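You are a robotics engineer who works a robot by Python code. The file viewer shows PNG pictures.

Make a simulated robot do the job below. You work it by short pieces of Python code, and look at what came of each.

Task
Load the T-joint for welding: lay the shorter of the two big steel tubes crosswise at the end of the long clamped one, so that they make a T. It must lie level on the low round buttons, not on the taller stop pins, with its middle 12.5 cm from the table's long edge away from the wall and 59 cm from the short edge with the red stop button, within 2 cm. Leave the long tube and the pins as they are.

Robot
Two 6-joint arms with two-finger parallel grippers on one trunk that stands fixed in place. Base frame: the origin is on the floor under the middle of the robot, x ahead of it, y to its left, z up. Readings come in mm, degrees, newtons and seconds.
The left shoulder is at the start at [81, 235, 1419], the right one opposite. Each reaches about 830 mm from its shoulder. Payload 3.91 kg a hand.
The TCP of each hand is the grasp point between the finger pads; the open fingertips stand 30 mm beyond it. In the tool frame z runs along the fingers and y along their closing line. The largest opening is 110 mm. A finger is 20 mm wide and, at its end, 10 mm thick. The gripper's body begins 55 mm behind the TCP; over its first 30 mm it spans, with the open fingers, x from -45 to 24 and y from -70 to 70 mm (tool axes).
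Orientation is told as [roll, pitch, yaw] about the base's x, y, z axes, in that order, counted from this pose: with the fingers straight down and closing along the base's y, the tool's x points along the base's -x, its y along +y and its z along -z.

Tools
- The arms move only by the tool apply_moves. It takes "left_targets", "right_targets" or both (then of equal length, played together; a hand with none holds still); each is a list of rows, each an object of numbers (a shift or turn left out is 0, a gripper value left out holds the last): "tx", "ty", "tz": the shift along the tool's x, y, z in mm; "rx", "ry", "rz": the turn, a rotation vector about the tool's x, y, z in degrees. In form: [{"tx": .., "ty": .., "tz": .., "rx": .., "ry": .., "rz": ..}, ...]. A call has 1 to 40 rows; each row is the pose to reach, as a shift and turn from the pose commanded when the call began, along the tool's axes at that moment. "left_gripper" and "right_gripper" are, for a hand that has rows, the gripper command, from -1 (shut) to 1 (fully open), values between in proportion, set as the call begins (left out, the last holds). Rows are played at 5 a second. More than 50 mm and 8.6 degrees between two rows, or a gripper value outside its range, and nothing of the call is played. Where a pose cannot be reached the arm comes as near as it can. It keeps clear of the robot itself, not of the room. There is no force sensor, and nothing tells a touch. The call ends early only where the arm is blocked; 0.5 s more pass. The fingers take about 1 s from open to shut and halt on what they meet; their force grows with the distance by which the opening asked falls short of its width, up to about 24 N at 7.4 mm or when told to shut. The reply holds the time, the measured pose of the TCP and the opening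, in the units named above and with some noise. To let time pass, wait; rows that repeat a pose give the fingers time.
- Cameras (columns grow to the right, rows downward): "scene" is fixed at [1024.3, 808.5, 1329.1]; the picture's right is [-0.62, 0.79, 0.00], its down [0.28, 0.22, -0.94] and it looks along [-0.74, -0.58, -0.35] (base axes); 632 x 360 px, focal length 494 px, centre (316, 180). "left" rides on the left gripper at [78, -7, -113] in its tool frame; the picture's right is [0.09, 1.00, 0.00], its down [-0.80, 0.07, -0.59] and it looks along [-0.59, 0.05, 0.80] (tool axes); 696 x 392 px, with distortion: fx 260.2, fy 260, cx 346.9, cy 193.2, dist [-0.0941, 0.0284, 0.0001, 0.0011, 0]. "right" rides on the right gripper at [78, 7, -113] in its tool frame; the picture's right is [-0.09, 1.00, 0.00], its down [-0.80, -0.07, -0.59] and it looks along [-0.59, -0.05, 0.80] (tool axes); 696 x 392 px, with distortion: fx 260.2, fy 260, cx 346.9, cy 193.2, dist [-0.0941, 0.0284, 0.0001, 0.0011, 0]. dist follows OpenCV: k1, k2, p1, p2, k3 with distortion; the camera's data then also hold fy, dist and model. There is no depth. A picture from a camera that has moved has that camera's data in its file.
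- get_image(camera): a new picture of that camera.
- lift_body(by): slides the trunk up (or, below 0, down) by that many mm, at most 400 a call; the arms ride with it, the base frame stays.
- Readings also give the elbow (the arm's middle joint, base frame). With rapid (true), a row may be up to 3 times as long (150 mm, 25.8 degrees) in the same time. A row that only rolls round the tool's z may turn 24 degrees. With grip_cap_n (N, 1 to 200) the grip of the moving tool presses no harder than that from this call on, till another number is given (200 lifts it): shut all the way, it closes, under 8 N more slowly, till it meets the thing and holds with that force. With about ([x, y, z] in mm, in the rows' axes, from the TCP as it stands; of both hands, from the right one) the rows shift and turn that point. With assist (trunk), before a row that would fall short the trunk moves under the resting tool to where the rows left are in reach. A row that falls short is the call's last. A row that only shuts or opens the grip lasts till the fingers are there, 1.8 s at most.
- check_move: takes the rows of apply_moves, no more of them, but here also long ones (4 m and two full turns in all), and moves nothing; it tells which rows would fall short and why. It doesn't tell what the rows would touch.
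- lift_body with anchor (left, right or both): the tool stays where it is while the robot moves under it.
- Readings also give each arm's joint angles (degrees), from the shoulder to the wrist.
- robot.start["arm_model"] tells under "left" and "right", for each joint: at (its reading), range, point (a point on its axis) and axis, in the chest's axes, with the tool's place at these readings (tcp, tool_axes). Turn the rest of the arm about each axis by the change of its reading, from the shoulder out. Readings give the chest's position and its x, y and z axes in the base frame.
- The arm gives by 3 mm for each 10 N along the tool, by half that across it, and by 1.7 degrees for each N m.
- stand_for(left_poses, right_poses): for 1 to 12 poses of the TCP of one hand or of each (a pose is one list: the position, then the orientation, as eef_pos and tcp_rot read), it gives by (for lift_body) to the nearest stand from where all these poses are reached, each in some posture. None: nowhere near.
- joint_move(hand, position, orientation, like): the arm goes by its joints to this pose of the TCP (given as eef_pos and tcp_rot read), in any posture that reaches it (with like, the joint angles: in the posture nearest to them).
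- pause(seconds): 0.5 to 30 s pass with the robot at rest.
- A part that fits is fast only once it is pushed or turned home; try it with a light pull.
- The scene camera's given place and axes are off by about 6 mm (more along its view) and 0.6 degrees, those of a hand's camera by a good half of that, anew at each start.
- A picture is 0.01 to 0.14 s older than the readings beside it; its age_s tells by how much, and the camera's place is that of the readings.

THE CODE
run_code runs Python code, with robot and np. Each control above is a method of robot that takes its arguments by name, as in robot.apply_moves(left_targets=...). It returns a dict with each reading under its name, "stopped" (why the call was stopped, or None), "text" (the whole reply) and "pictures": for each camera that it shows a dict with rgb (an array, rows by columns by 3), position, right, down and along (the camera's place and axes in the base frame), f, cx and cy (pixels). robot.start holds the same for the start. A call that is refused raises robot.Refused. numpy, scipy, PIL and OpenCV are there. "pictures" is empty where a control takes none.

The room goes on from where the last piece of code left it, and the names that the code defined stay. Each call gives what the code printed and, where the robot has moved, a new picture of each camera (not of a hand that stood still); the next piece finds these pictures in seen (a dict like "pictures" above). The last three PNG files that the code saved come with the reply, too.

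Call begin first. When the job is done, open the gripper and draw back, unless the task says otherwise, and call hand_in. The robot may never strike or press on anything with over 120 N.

Request:
begin()

```text
The code runs in /workdir/runs/start0.
clock: 0.0
left_eef_pos: [400.2, 474.4, 1107.8]
left_tcp_rot: [-0.1, 0.1, 0.1]
left_gripper_width: 109.7
left_joint angles: [3.8, 60.1, 0.0, 108.4, 62.3, -102.5, 17.1]
left_elbow: [117.1, 540.0, 1245.2]
right_eef_pos: [599.4, 20.2, 1148.7]
right_tcp_rot: [-0.1, -0.1, -0.1]
right_gripper_width: 110.1
right_joint angles: [55.0, -17.7, 0.0, 63.5, -5.3, -116.0, 23.6]
right_elbow: [349.5, -91.8, 1231.0]
trunk travel left (down, up): [-914.0, 26.0]
chest position: [6.7, 3.6, 1418.2]
chest axes: [[1.0, -0.0002, -0.0039], [0.0002, 1.0, -0.0026], [0.0039, 0.0026, 1.0]]
at 0 s; pictures: scene, right, left
```

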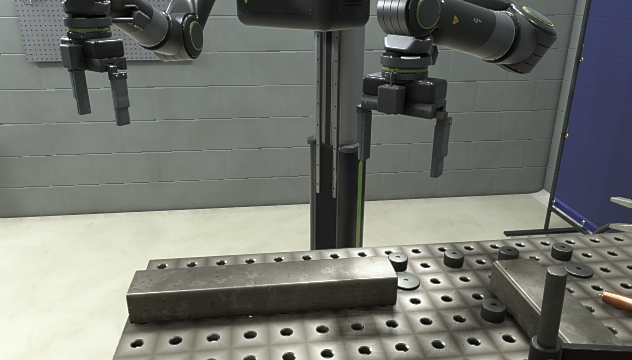

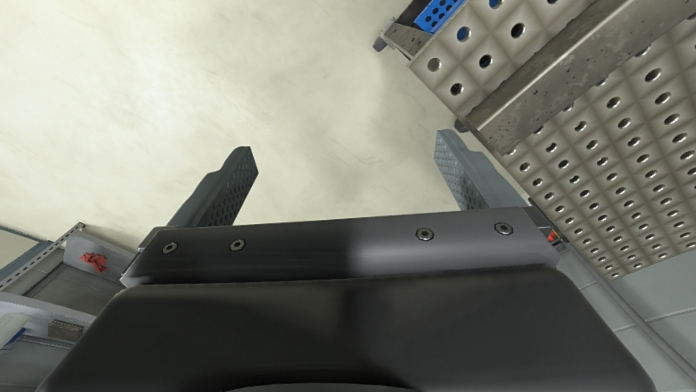

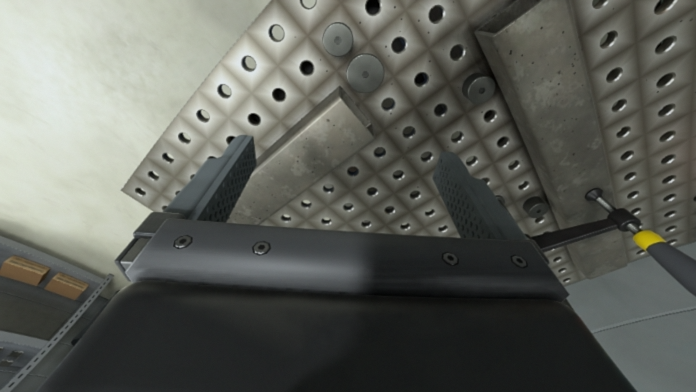

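```python
import numpy as np, cv2, json
from PIL import Image
s=robot.start
print(s.keys())
for k,v in s.items():
    if k!='pictures': print(k, v)
for c,p in s['pictures'].items():
    print(c,{k:(v if k!='rgb' else v.shape) for k,v in p.items()})
    Image.fromarray(p['rgb']).resize((p['rgb'].shape[1]*2,p['rgb'].shape[0]*2),Image.LANCZOS).save(f'{c}_0.png')
```

```text
dict_keys(['stopped', 'text', 'clock', 'left_eef_pos', 'left_tcp_rot', 'left_gripper_width', 'left_joint angles', 'left_elbow', 'right_eef_pos', 'right_tcp_rot', 'right_gripper_width', 'right_joint angles', 'right_elbow', 'trunk travel left (down, up)', 'chest position', 'chest axes', 'pictures', 'arm_model'])
stopped None
text clock: 0.0
left_eef_pos: [400.2, 474.4, 1107.8]
left_tcp_rot: [-0.1, 0.1, 0.1]
left_gripper_width: 109.7
left_joint angles: [3.8, 60.1, 0.0, 108.4, 62.3, -102.5, 17.1]
left_elbow: [117.1, 540.0, 1245.2]
right_eef_pos: [599.4, 20.2, 1148.7]
right_tcp_rot: [-0.1, -0.1, -0.1]
right_gripper_width: 110.1
right_joint angles: [55.0, -17.7, 0.0, 63.5, -5.3, -116.0, 23.6]
right_elbow: [349.5, -91.8, 1231.0]
trunk travel left (down, up): [-914.0, 26.0]
chest position: [6.7, 3.6, 1418.2]
chest axes: [[1.0, -0.0002, -0.0039], [0.0002, 1.0, -0.0026], [0.0039, 0.0026, 1.0]]
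clock 0.0
left_eef_pos [400.2, 474.4, 1107.8]
left_tcp_rot [-0.1, 0.1, 0.1]
left_gripper_width 109.7
left_joint angles [3.8, 60.1, 0.0, 108.4, 62.3, -102.5, 17.1]
left_elbow [117.1, 540.0, 1245.2]
right_eef_pos [599.4, 20.2, 1148.7]
right_tcp_rot [-0.1, -0.1, -0.1]
right_gripper_width 110.1
right_joint angles [55.0, -17.7, 0.0, 63.5, -5.3, -116.0, 23.6]
right_elbow [349.5, -91.8, 1231.0]
trunk travel left (down, up) [-914.0, 26.0]
chest position [6.7, 3.6, 1418.2]
chest axes [[1.0, -0.0002, -0.0039], [0.0002, 1.0, -0.0026], [0.0039, 0.0026, 1.0]]
arm_model {'left': {'at': [3.83, 60.06, 0.0, 108.36, 62.31, -102.49, 17.15], 'range': [[-66.0, 170.0], [-23.0, 147.0], [0.0, 0.0], [2.0, 144.0], [-164.0, 164.0], [-115.0, 115.0], [-172.0, 172.0]], 'point': [[74.5, 161.3, 0.9], [75.7, 231.3, 1.1], [80.8, 322.4, -50.9], [112.6, 534.6, -170.8], [206.3, 524.1, -159.2], [389.9, 467.1, -115.7], [390.3, 467.3, -170.7]], 'axis': [[0.001, -0.9683, -0.2499], [0.9975, -0.0167, 0.0686], [0.0, 0.0, 0.0], [0.0512, -0.4972, -0.8661], [-0.9314, 0.2891, -0.2211], [-0.2953, -0.9554, -0.0055], [-0.0063, -0.0038, 1.0]], 'slides': [False, False, False, False, False, False, False], 'tcp': [391.1, 467.8, -305.6], 'tool_axes': [[-1.0, 0.0005, -0.0063], [0.0005, 1.0, 0.0038], [0.0063, 0.0038, -1.0]]}, 'right': {'at': [55.02, -17.67, 0.0, 63.46, -5.34, -115.96, 23.56], 'range': [[-66.0, 170.0], [-23.0, 147.0], [0.0, 0.0], [2.0, 144.0], [-164.0, 164.0], [-115.0, 115.0], [-172.0, 172.0]], 'point': [[74.5, -168.7, 0.0], [88.7, -236.9, 7.1], [161.9, -195.4, -55.8], [344.1, -94.8, -186.5], [427.7, -56.5, -163.0], [589.8, 13.7, -75.2], [590.2, 14.0, -130.2]], 'axis': [[-0.0009, -0.9695, 0.2449], [-0.5703, -0.2006, -0.7966], [0.0, 0.0, 0.0], [0.4344, -0.8967, -0.0851], [0.8217, 0.3558, 0.4451], [0.3981, -0.9173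, -0.0017], [0.0069, 0.0049, -1.0]], 'slides': [False, False, False, False, False, False, False], 'tcp': [591.1, 14.6, -265.2], 'tool_axes': [[-1.0, 0.0018, -0.0069], [0.0018, 1.0, 0.0049], [0.0069, 0.0049, -1.0]]}}
scene {'position': array([1024.3,  808.5, 1329.1]), 'right': array([-0.618 ,  0.7862,  0.    ]), 'down': array([ 0.2786,  0.219 , -0.9351]), 'along': array([-0.7352, -0.5778, -0.3544]), 'f': 494.5, 'cx': 316.0, 'cy': 180.0, 'age_s': 0.087, 'rgb': (360, 632, 3)}
right {'position': array([ 521.3,   28.8, 1262.2]), 'right': array([8.94e-02, 9.96e-01, 6.00e-04]), 'down': array([ 0.8018, -0.0723,  0.5932]), 'along': array([ 0.5909, -0.0525, -0.805 ]), 'f': 260.2, 'cx': 346.9, 'cy': 193.2, 'fy': 260.0, 'dist': array([-0.0941,  0.0284,  0.0001,  0.0011,  0.    ]), 'model': 'radial', 'age_s': 0.097, 'rgb': (392, 696, 3)}
left {'position': array([ 320.8,  466. , 1220.6]), 'right': array([-8.740e-02,  9.962e-01, -5.000e-04]), 'down': array([0.8022, 0.0707, 0.5929]), 'along': array([ 0.5906,  0.0515, -0.8052]), 'f': 260.2, 'cx': 346.9, 'cy': 193.2, 'fy': 260.0, 'dist': array([-0.0941,  0.0284,  0.0001,  0.0011,  0.    ]), 'model': 'radial', 'age_s': 0.099, 'rgb': (392, 696, 3)}
at 0 s; pictures: scene_0.png, right_0.png, left_0.png
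```

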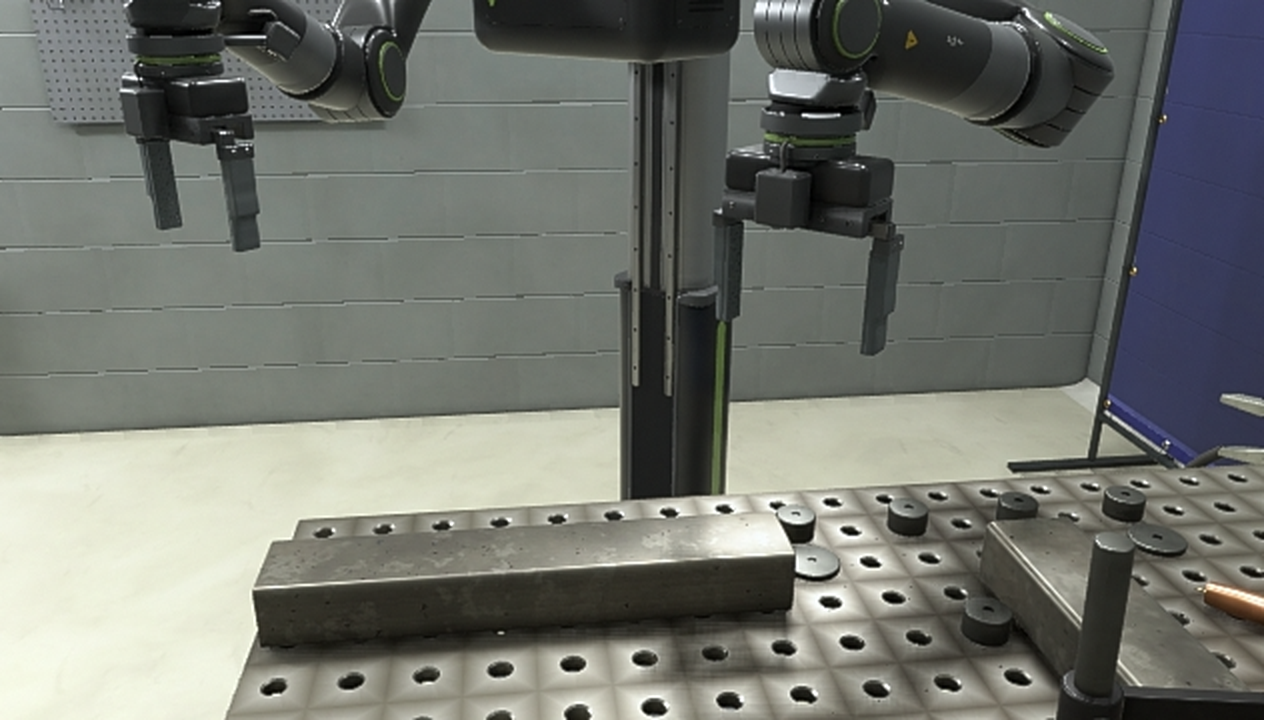

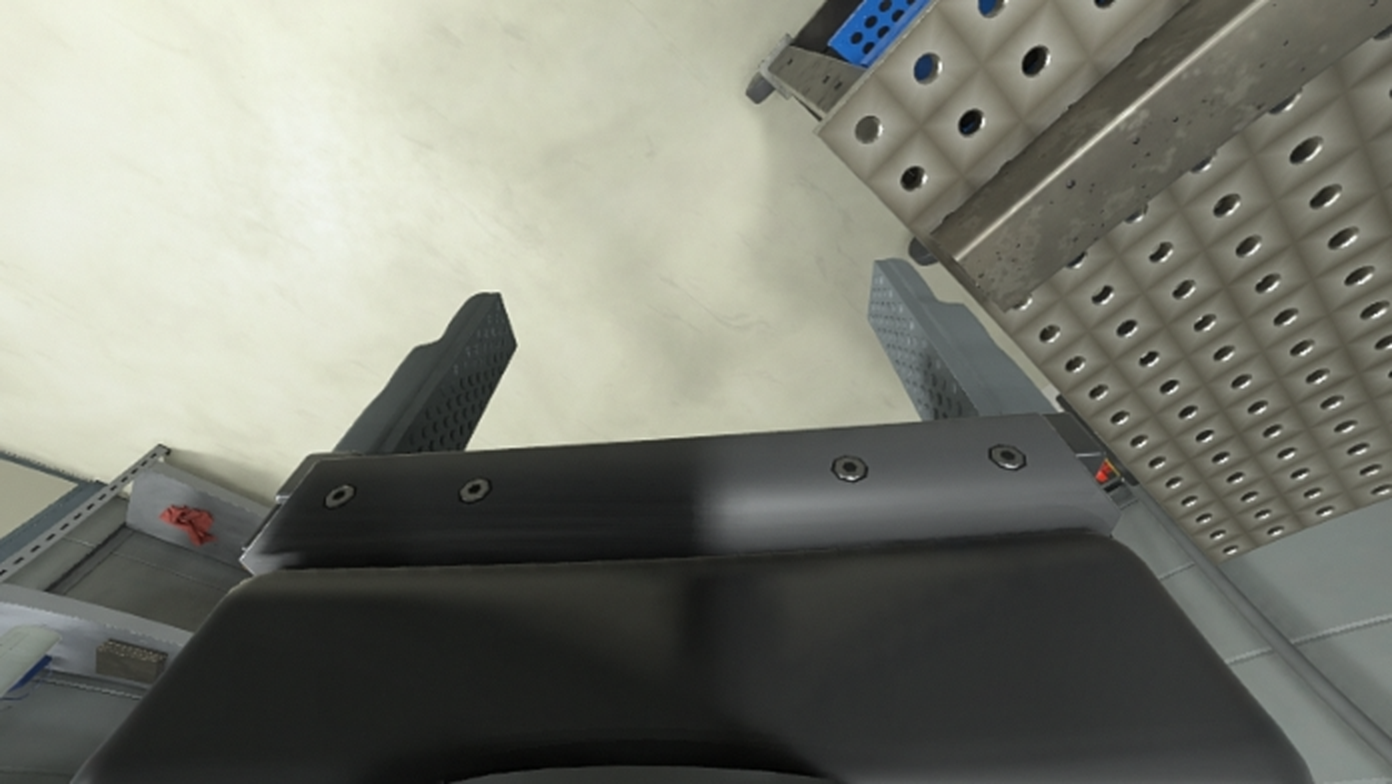

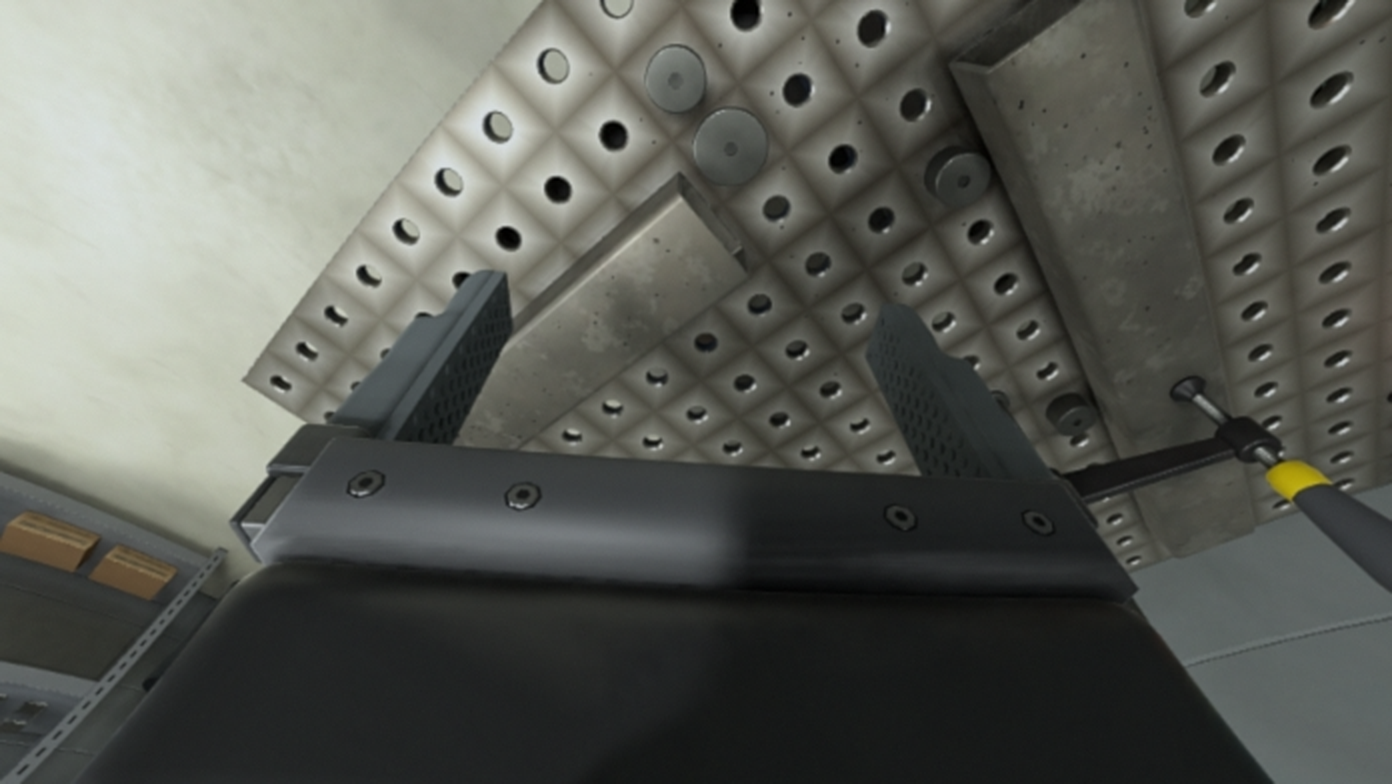

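```python
from scipy.spatial.transform import Rotation as Rot
def K_of(p):
    return np.array([[p['f'],0,p['cx']],[0,p.get('fy',p['f']),p['cy']],[0,0,1.]])
def Rc(p): return np.array([p['right'],p['down'],p['along']]).T
def ray(p,uv):
    uv=np.array(uv,float).reshape(-1,1,2)
    d=p.get('dist',None)
    if d is None: d=np.zeros(5)
    n=cv2.undistortPointsIter(uv,K_of(p),np.array(d,float),None,None,(cv2.TERM_CRITERIA_COUNT|cv2.TERM_CRITERIA_EPS,100,1e-9)).reshape(-1,2)
    v=np.c_[n,np.ones(len(n))]@Rc(p).T
    v/=np.linalg.norm(v,axis=1)[:,None]
    return v
def onz(p,uv,z):
    v=ray(p,uv); o=np.array(p['position'])
    t=(z-o[2])/v[:,2]
    r=o+v*t[:,None]
    return r[0] if len(r)==1 else r
def proj(p,P):
    P=np.array(P,float).reshape(-1,3)
    q=(P-np.array(p['position']))@Rc(p)
    d=p.get('dist',None)
    if d is None: d=np.zeros(5)
    uv,_=cv2.projectPoints(q,np.zeros(3),np.zeros(3),K_of(p),np.array(d,float))
    return uv.reshape(-1,2)
def tri(obs):
    A=np.zeros((3,3));b=np.zeros(3)
    for p,uv in obs:
        v=ray(p,uv)[0];M=np.eye(3)-np.outer(v,v);A+=M;b+=M@np.array(p['position'])
    X=np.linalg.solve(A,b)
    res=[np.round(proj(p,X)[0]-np.array(uv),1) for p,uv in obs]
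    return X,res
np.set_printoptions(precision=1,suppress=True,linewidth=160)
P0=s['pictures']
S,Rr,L=P0['scene'],P0['right'],P0['left']
print('corner',tri([(S,(149,260)),(Rr,(409.5,66)),(L,(121.5,190))]))
print('hole corner',tri([(S,(161.5,266)),(Rr,(434,64.5)),(L,(140,191))]))
print('button',tri([(S,(407,280)),(L,(365,74))]))
print('pin',tri([(S,(397.5,256.5)),(L,(337.5,40))]))
print('pin2',tri([(S,(493.5,303.5)),(L,(481.5,90))]))
print('tube top corner',tri([(S,(388,256.5)),(L,(341,96))]))
print('tube top corner',tri([(S,(396,274)),(L,(373,135))]))
print('tube top corner far',tri([(S,(127.5,293)),(Rr,(503,154))]))
```

```text
corner (array([597. , 103.9, 884.2]), [array([3.9, 0.3]), array([-2.7,  3.1]), array([-0.5,  1.2])])
hole corner (array([596.2, 137.5, 884.2]), [array([3.3, 0.1]), array([-2.5,  2.2]), array([-0.3,  1.2])])
button (array([384.4, 493.8, 890.1]), [array([-0.4, -0. ]), array([ 0.6, -0.2])])
pin (array([349.8, 457.4, 905.3]), [array([0.5, 0.1]), array([-0.7,  0.3])])
pin2 (array([384.7, 634.2, 904.9]), [array([-0.5,  0.1]), array([ 0.7, -0.2])])
tube top corner (array([401.7, 466.5, 931.8]), [array([-0.,  0.]), array([ 0.1, -0. ])])
tube top corner (array([443.7, 506.3, 934.4]), [array([0.9, 0.2]), array([-1. ,  0.4])])
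tube top corner far (array([717.1, 237. , 934. ]), [array([ 4.2, -0.2]), array([-2.5,  3.2])])
at 0 s; pictures: none, as the robot has not moved
```

```python
def ortho(p,z,x0=100,x1=1100,y0=0,y1=1100,sc=1.0,grid=100):
    # image: up = +x, left = +y
    xs=np.arange(x1,x0,-1/sc); ys=np.arange(y1,y0,-1/sc)
    X,Y=np.meshgrid(xs,ys,indexing='ij')
    P=np.c_[X.ravel(),Y.ravel(),np.full(X.size,z)]
    q=(P-np.array(p['position']))@Rc(p)
    ok=(q[:,2]>1)&(np.hypot(q[:,0],q[:,1])/np.maximum(q[:,2],1e-3)<1.9)
    uv=proj(p,P); uv[~ok]=-10
    im=cv2.remap(p['rgb'],uv[:,0].reshape(X.shape).astype('f4'),uv[:,1].reshape(X.shape).astype('f4'),cv2.INTER_CUBIC)
    if grid:
        for x in range(int(np.ceil(x0/grid))*grid,int(x1),grid):
            r=int((x1-x)*sc); cv2.line(im,(0,r),(12,r),(255,255,0),1); cv2.putText(im,str(x),(14,r+4),0,0.4,(255,255,0),1)
        for y in range(int(np.ceil(y0/grid))*grid,int(y1),grid):
            c=int((y1-y)*sc); cv2.line(im,(c,0),(c,12),(255,255,0),1); cv2.putText(im,str(y),(c-12,24),0,0.4,(255,255,0),1)
    return im
for n,p in P0.items():
    Image.fromarray(ortho(p,884,x0=0,x1=1200,y0=0,y1=1200,sc=0.8)).save(f'o_{n}.png')
```

```text
at 0 s; pictures: o_scene.png, o_right.png, o_left.png
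```

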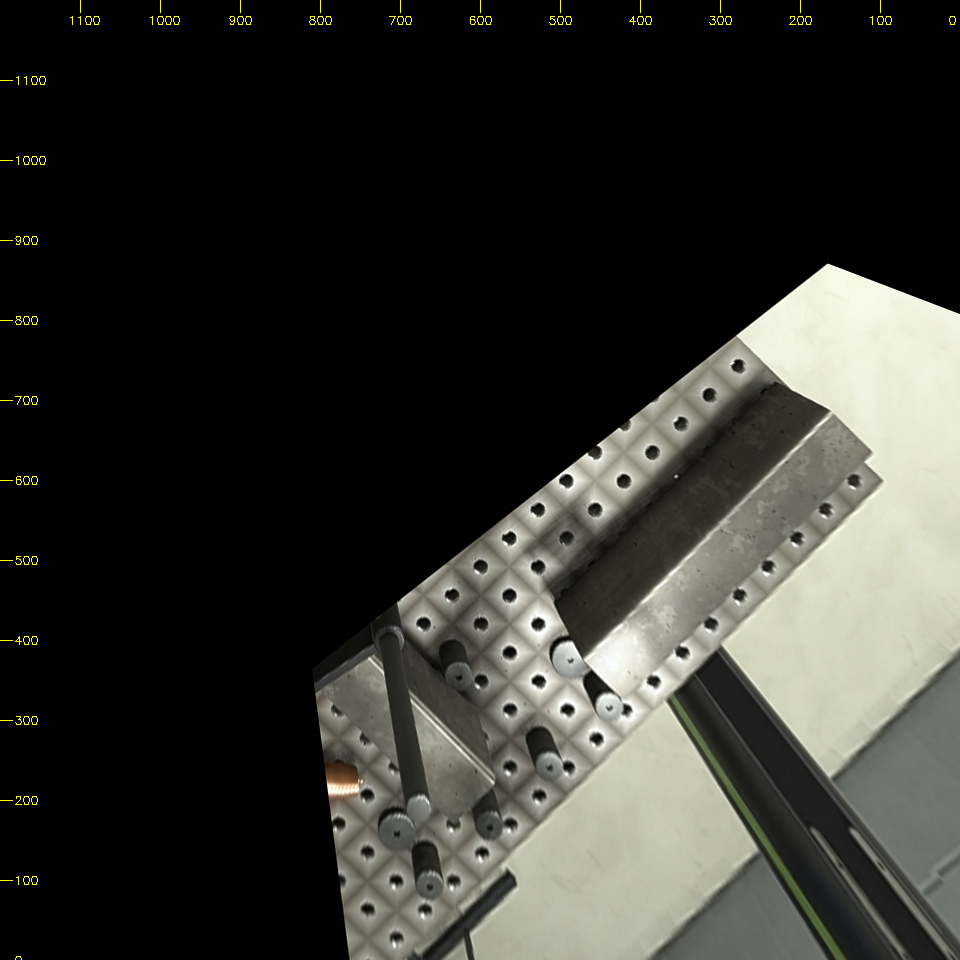

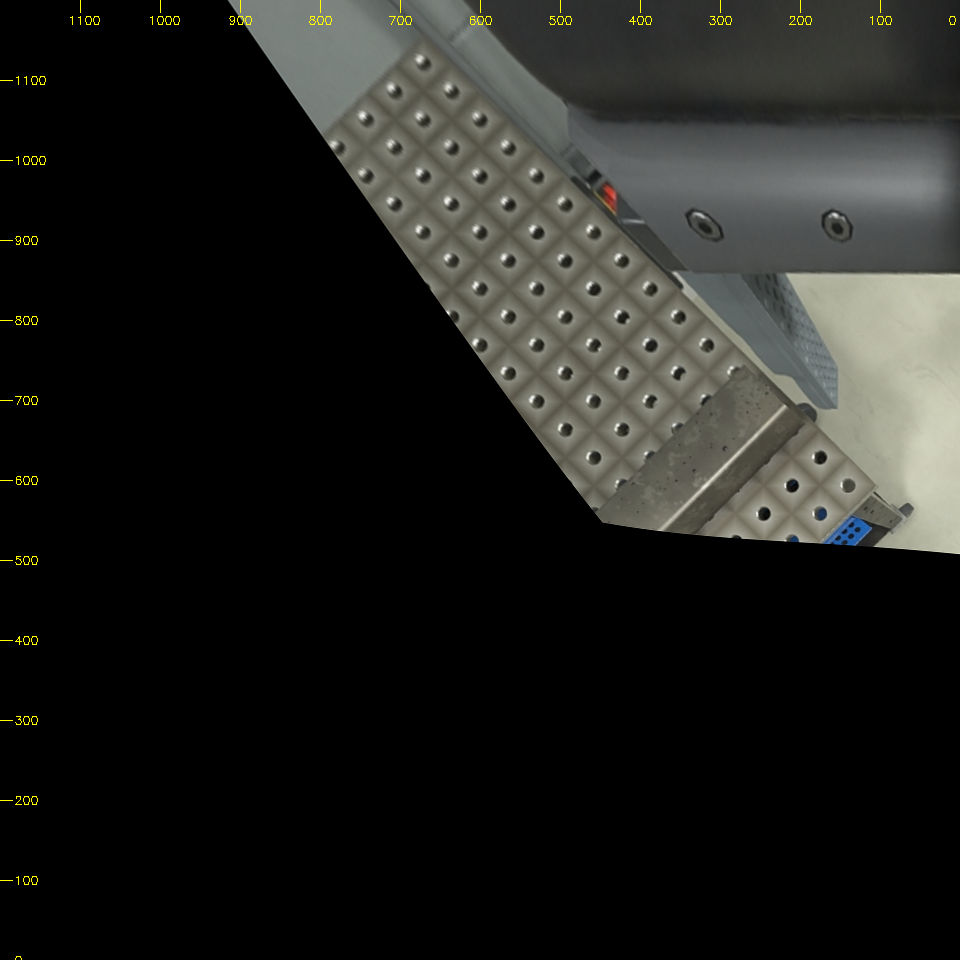

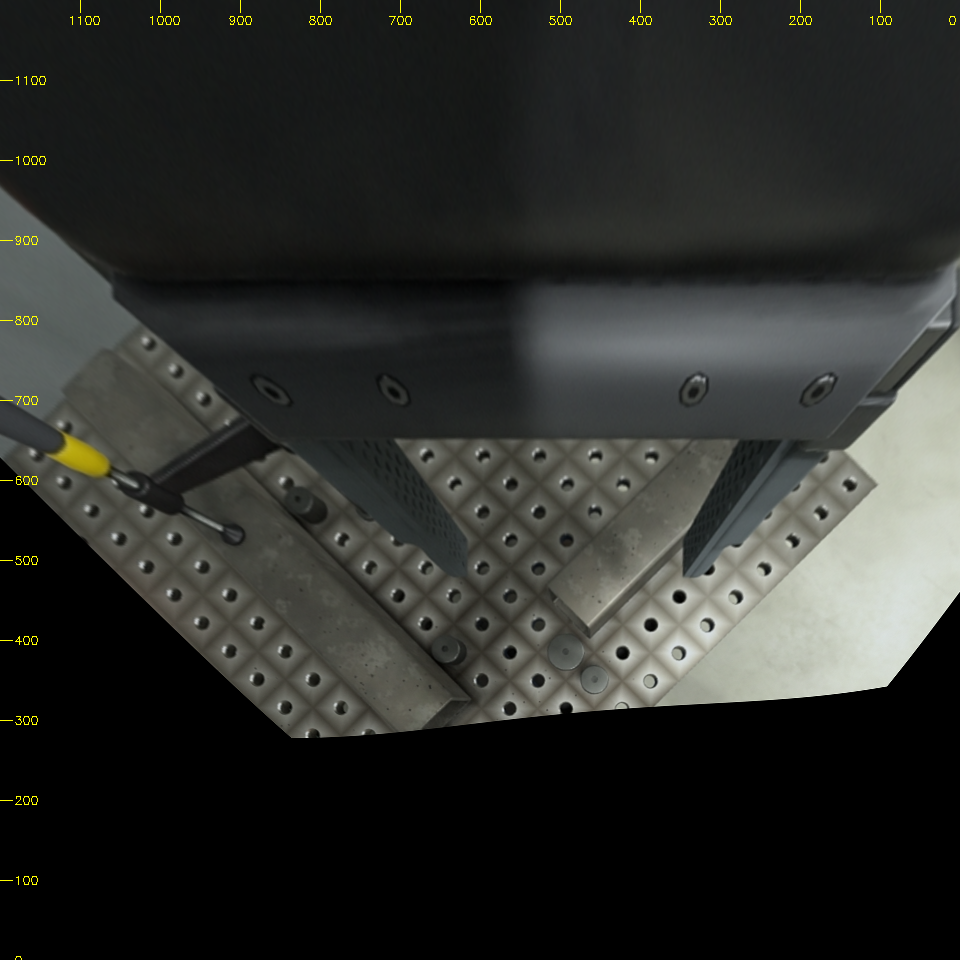

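```python
R0=np.diag([-1.,1,-1])
def Rrpy(rpy): return Rot.from_euler('xyz',rpy,degrees=True).as_matrix()@R0
def rpyR(R): return Rot.from_matrix(R@R0.T).as_euler('xyz',degrees=True)
cmd={h:[np.array(s[h+'_eef_pos'],float),Rrpy(s[h+'_tcp_rot'])] for h in('left','right')}
last=s
def rows_to(h,pos,R,step=30,astep=6,hold=0,ease=False):
    p0,Ra=cmd[h]
    d=Ra.T@(np.array(pos,float)-p0); rv=Rot.from_matrix(Ra.T@R).as_rotvec(degrees=True)
    n=int(max(1,np.ceil(np.linalg.norm(d)/step*(1.57 if ease else 1)),np.ceil(np.linalg.norm(rv)/astep*(1.57 if ease else 1))))
    rows=[]
    for i in range(1,n+1):
        f=i/n
        if ease: f=0.5-0.5*np.cos(np.pi*f)
        rows.append(dict(zip(['tx','ty','tz','rx','ry','rz'],[float(x) for x in np.r_[d*f,rv*f]])))
    rows+= [rows[-1]]*hold
    return rows
def show(r,h):
    print(h,'t',r['clock'],'pos',r[h+'_eef_pos'],'rot',r[h+'_tcp_rot'],'w',r[h+'_gripper_width'],'J',r[h+'_joint angles'],'elb',r[h+'_elbow'],'chest',r['chest position'],'stopped',r['stopped'])
def mv(h,pos,R=None,grip=None,step=30,astep=6,hold=0,ease=False,**kw):
    global last
    if R is None: R=cmd[h][1]
    R=np.array(R,float)
    if R.shape==(3,): R=Rrpy(R)
    rows=rows_to(h,pos,R,step,astep,hold,ease)
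    assert len(rows)<=40,len(rows)
    a={h+'_targets':rows}
    if grip is not None: a[h+'_gripper']=grip
    r=robot.apply_moves(**a,**kw)
    last=r
    cmd[h]=[np.array(pos,float),R]
    show(r,h)
    if r['stopped'] or np.linalg.norm(np.array(r[h+'_eef_pos'])-pos)>15:
        print('!!',r['text'])
        cmd[h]=[np.array(r[h+'_eef_pos'],float),Rrpy(r[h+'_tcp_rot'])]
    return r
def chk(h,pos,R):
    R=np.array(R,float)
    if R.shape==(3,): R=Rrpy(R)
    r=robot.check_move(**{h+'_targets':rows_to(h,pos,R)})
    print(r['text'])
C=np.array([595.,104.,0]); U=np.array([-1,1,0])/2**.5; V=np.array([1,1,0])/2**.5
def T(u,v,z): return C+u*U+v*V+np.array([0,0,z])
def uvz(P): P=np.array(P); return np.array([(P-C)@U,(P-C)@V,P[2]])
print(T(590,125,884))
print('post top',[uvz(onz(S,(556,270),z)) for z in (1050,1100,1150,1200)])
print('post base',uvz(onz(S,(545,343),1000)))
chk('left',T(590,60,1150),[0,20,45])
```

```text
[266.2 609.6 884. ]
post top [array([ 506.1,  372.5, 1050. ]), array([ 450.3,  449.4, 1100. ]), array([ 394.5,  526.3, 1150. ]), array([ 338.7,  603.2, 1200. ])]
post base [ 471.3  425.6 1000. ]
left hand would fall short: row 7, 8, 9 (row 7: the arm can't take that pose from this posture; short by 25.0 mm and 5.0 degrees; no clear posture reaches the last pose from here; it does with the tool turned by [-11.0, 11.0, 0.0] degrees about the base axes; with assist the robot looks for a place from which the rows are in reach)
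at 0 s; pictures: scene
```

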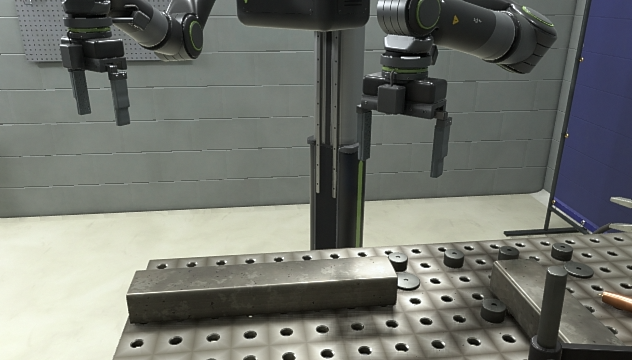

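```python
for pos,R in [(T(590,100,1110),[0,0,45]),(T(590,100,1110),[0,10,45]),(T(590,160,1110),[0,0,0]),(T(700,125,1110),[0,0,-45]),(T(590,125,1110),[0,0,-45]),(T(590,125,1110),[0,0,135]),(T(205,160,920),[0,0,-45]),(T(590,125,920),[0,0,-45])]:
    print(uvz(pos),R); chk('left',pos,R)
print(robot.stand_for(left_poses=[list(T(205,160,915))+[0,0,-45],list(T(205,160,1020))+[0,0,-45],list(T(590,125,1020))+[0,0,-45],list(T(590,125,915))+[0,0,-45]])['text'])
```

```text
[ 590.  100. 1110.] [0, 0, 45]
left hand would fall short: row 6, 7, 8 (row 6: the arm can't take that pose from this posture; short by 13.0 mm and 3.0 degrees; no clear posture reaches the last pose from here; it does with the tool turned by [0.0, 15.0, 0.0] degrees about the base axes; with assist the robot looks for a place from which the rows are in reach)
[ 590.  100. 1110.] [0, 10, 45]
left hand would fall short: row 7, 8 (row 7: the arm can't take that pose from this posture; short by 10.0 mm and 2.0 degrees; no clear posture reaches the last pose from here; it does with the tool turned by [-15.0, 0.0, 2.0] degrees about the base axes; with assist the robot looks for a place from which the rows are in reach)
[ 590.  160. 1110.] [0, 0, 0]
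every row is in reach
[ 700.  125. 1110.] [0, 0, -45]
left hand would fall short: row 6, 7, 8, 9, 10, 11 (row 6: the arm can't take that pose from this posture; short by 18.0 mm and 3.0 degrees; no clear posture reaches the last pose from here; it does with the tool turned by [-21.0, 21.0, 0.0] degrees about the base axes; with assist the robot looks for a place from which the rows are in reach)
[ 590.  125. 1110.] [0, 0, -45]
left hand would fall short: row 7, 8 (row 7: the arm can't take that pose from this posture; short by 21.0 mm and 5.0 degrees; no clear posture reaches the last pose from here; it does with the tool turned by [-11.0, 11.0, 0.0] degrees about the base axes; with assist the robot looks for a place from which the rows are in reach)
[ 590.  125. 1110.] [0, 0, 135]
left hand would fall short: row 18, 19, 20, 21, 22, 23 (row 18: the arm can't take that pose from this posture; short by 5.0 mm and 3.0 degrees; no clear posture reaches the last pose from here; it does with the tool turned by [-11.0, 11.0, 0.0] degrees about the base axes; with assist the robot looks for a place from which the rows are in reach)
[205. 160. 920.] [0, 0, -45]
every row is in reach
[590. 125. 920.] [0, 0, -45]
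every row is in reach
by: 0.0
at 0 s; pictures: scene
```

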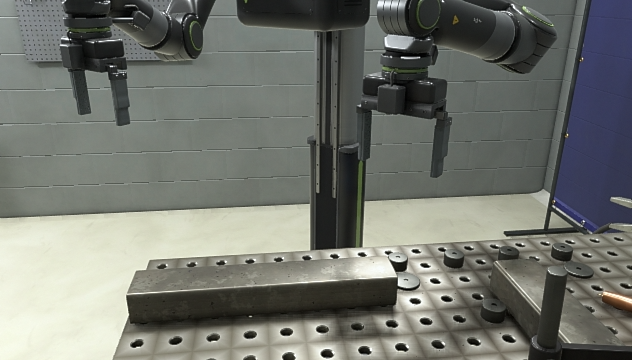

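```python
chk('left',T(590,80,1050),[0,10,45])
views=[]
def snap(cam='left',name=None,sc=2):
    p=robot.get_image(camera=cam)['pictures'][cam]
    views.append(p)
    if name: Image.fromarray(p['rgb']).resize((p['rgb'].shape[1]*sc,p['rgb'].shape[0]*sc),Image.LANCZOS).save(name+'.png')
    print('view',len(views)-1,cam,p['position'])
    return p
r=mv('left',T(590,80,1050),[0,10,45],hold=2)
p=snap('left','v')
```

```text
every row is in reach
left t 3.0 pos [231.8, 574.6, 1049.5] rot [0.1, 10.0, 44.9] w 109.7 J [-38.8, 87.2, 0.0, 100.2, 91.3, -60.1, 42.1] elb [19.3, 581.6, 1415.8] chest [4.6, 4.9, 1418.4] stopped None
view 0 left [ 196.2  529.3 1175.8]
at 3 s; pictures: scene, left, v.png
```

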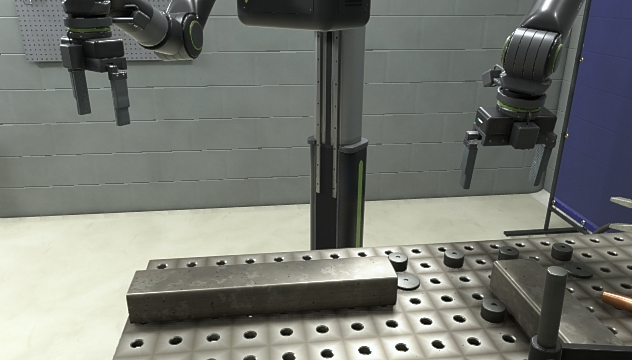

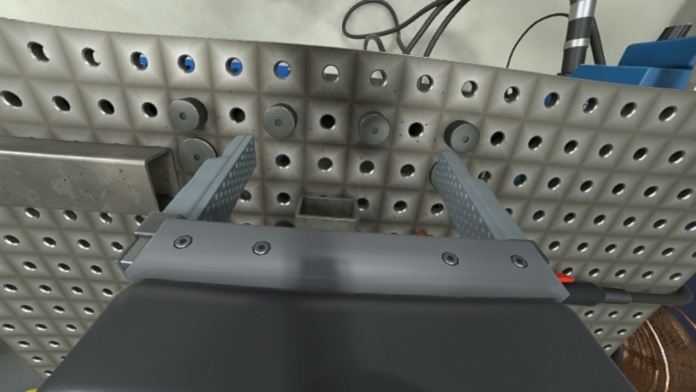

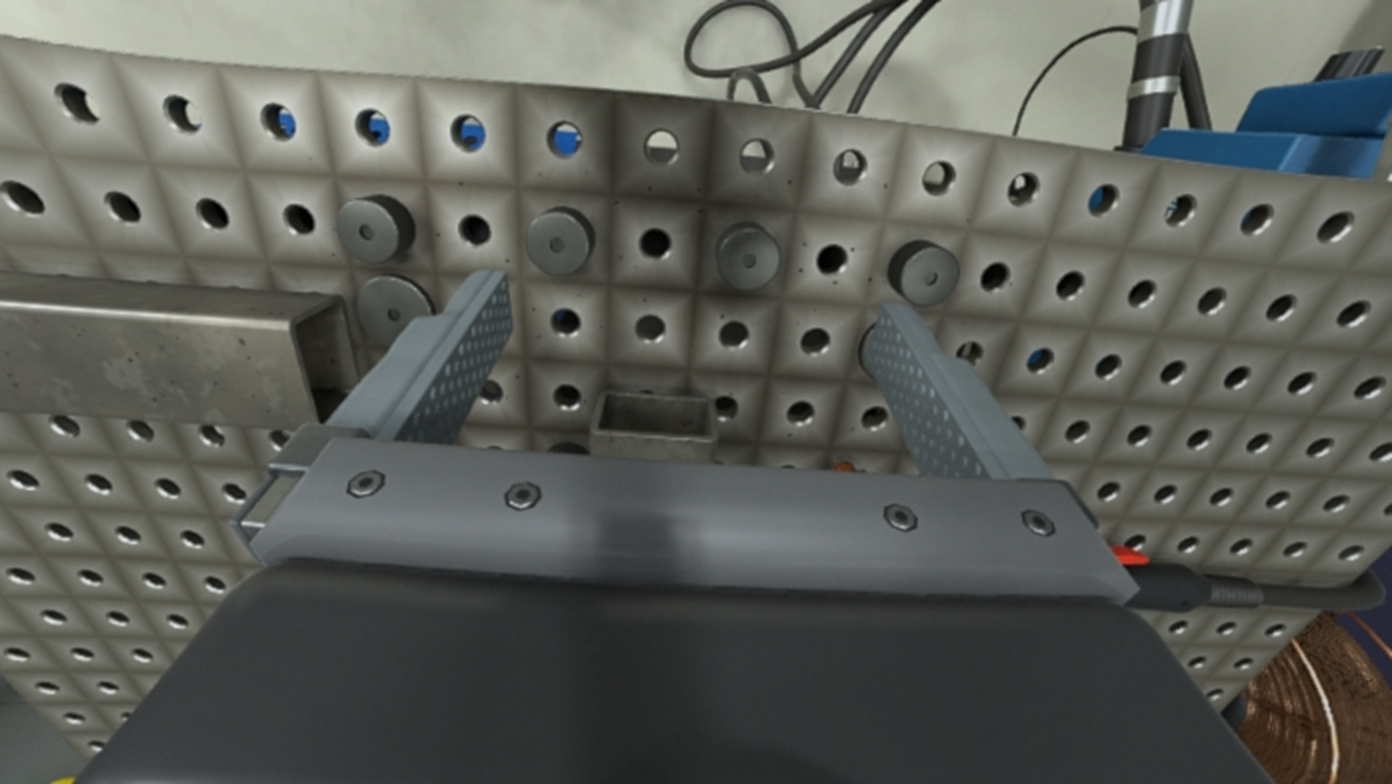

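```python
def orthoT(p,z,u0=-50,u1=950,v0=-30,v1=450,sc=1.4,grid=50):
    # image: u grows to the left, v up (as seen from the robot)
    vs=np.arange(v1,v0,-1/sc); us=np.arange(u1,u0,-1/sc)
    Vv,Uu=np.meshgrid(vs,us,indexing='ij')
    P=C+Uu.reshape(-1,1)*U+Vv.reshape(-1,1)*V+np.array([0,0,z])
    q=(P-np.array(p['position']))@Rc(p)
    ok=(q[:,2]>1)&(np.hypot(q[:,0],q[:,1])/np.maximum(q[:,2],1e-3)<1.9)
    uv=proj(p,P); uv[~ok]=-10
    im=cv2.remap(p['rgb'],uv[:,0].reshape(Vv.shape).astype('f4'),uv[:,1].reshape(Vv.shape).astype('f4'),cv2.INTER_CUBIC)
    if grid:
        for x in range(int(np.ceil(v0/grid))*grid,int(v1),grid):
            r=int(round((v1-x)*sc)); cv2.line(im,(0,r),(12,r),(255,255,0),1); cv2.putText(im,str(x),(14,r+4),0,0.4,(255,255,0),1)
        for y in range(int(np.ceil(u0/grid))*grid,int(u1),grid):
            c=int(round((u1-y)*sc)); cv2.line(im,(c,0),(c,12),(255,255,0),1); cv2.putText(im,str(y),(c-12,24),0,0.4,(255,255,0),1)
    return im
chk('left',T(590,170,1070),[0,15,45])
r=mv('left',T(590,170,1070),[0,15,45],hold=2)
p=snap('left','v')
Image.fromarray(orthoT(p,884)).save('o1.png')
```

```text
every row is in reach
left t 4.6 pos [296.4, 638.2, 1073.1] rot [-0.2, 15.1, 44.8] w 109.7 J [-11.9, 76.1, 0.0, 77.3, 86.5, -88.7, 28.1] elb [61.2, 577.3, 1335.2] chest [4.8, 5.1, 1418.4] stopped None
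view 1 left [ 268.1  600.9 1203.1]
at 5 s; pictures: scene, left, v.png, o1.png
```

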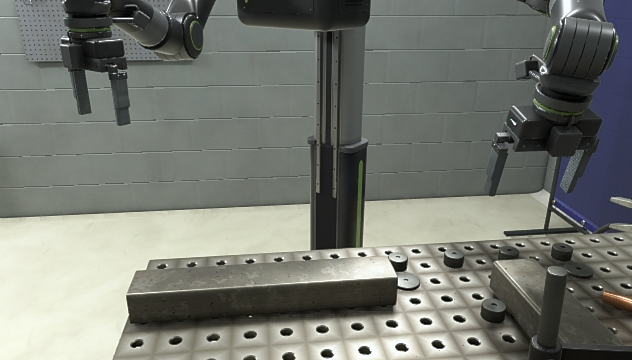

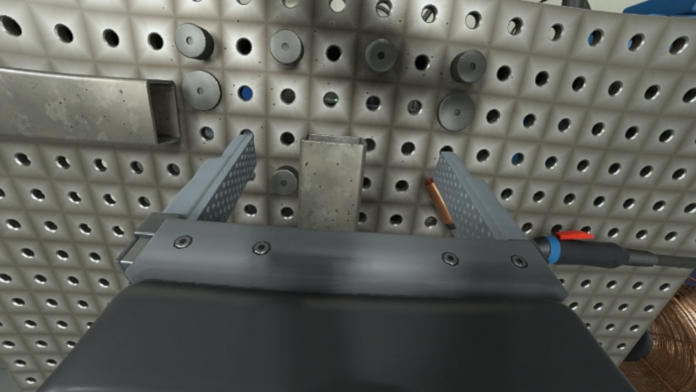

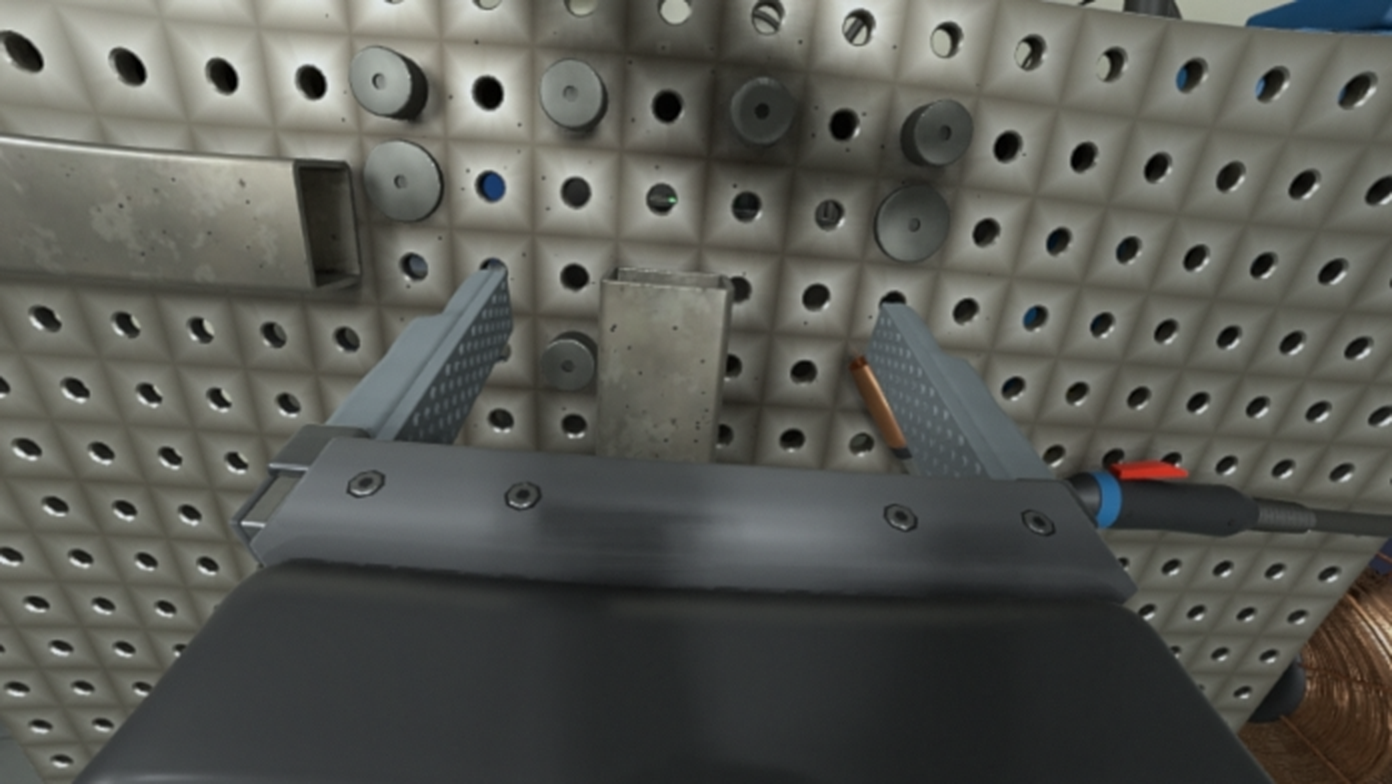

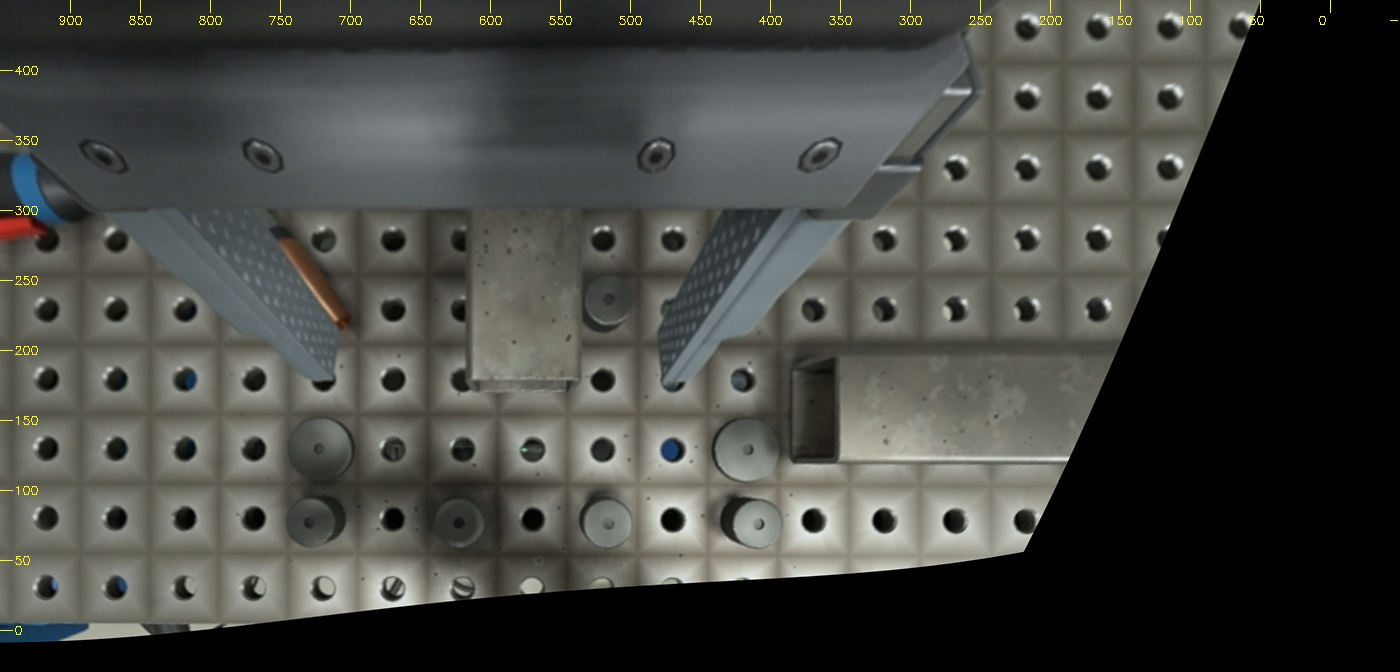

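```python
for pos,R in [(T(470,190,1070),[0,15,45]),(T(330,190,1070),[0,15,45]),(T(190,190,1070),[0,15,45])]:
    chk('left',pos,R)
    r=mv('left',pos,R,hold=3)
    p=snap('left','v%d'%len(views))
```

```text
every row is in reach
left t 6.4 pos [396.1, 566.6, 1073.9] rot [-0.2, 15.0, 44.8] w 109.7 J [9.2, 60.9, 0.0, 77.8, 69.2, -104.6, 37.9] elb [141.9, 538.9, 1254.8] chest [6.1, 4.4, 1418.7] stopped None
view 2 left [ 367.5  528.9 1201.4]
every row is in reach
left t 8.2 pos [492.7, 471.2, 1070.0] rot [-0.2, 15.0, 44.8] w 109.7 J [25.9, 43.5, 0.0, 73.9, 51.7, -114.2, 43.5] elb [241.1, 465.8, 1204.4] chest [6.8, 3.5, 1418.7] stopped None
view 3 left [ 465.   433.2 1198.8]
every row is in reach
left t 10.0 pos [593.1, 371.6, 1071.5] rot [-0.2, 15.0, 44.8] w 109.7 J [42.5, 28.1, 0.0, 57.9, 35.4, -113.3, 43.6] elb [334.4, 371.1, 1213.1] chest [5.8, 2.2, 1418.9] stopped None
view 4 left [ 564.6  333.1 1201.3]
at 10 s; pictures: scene, left, v2.png, v3.png, v4.png
```

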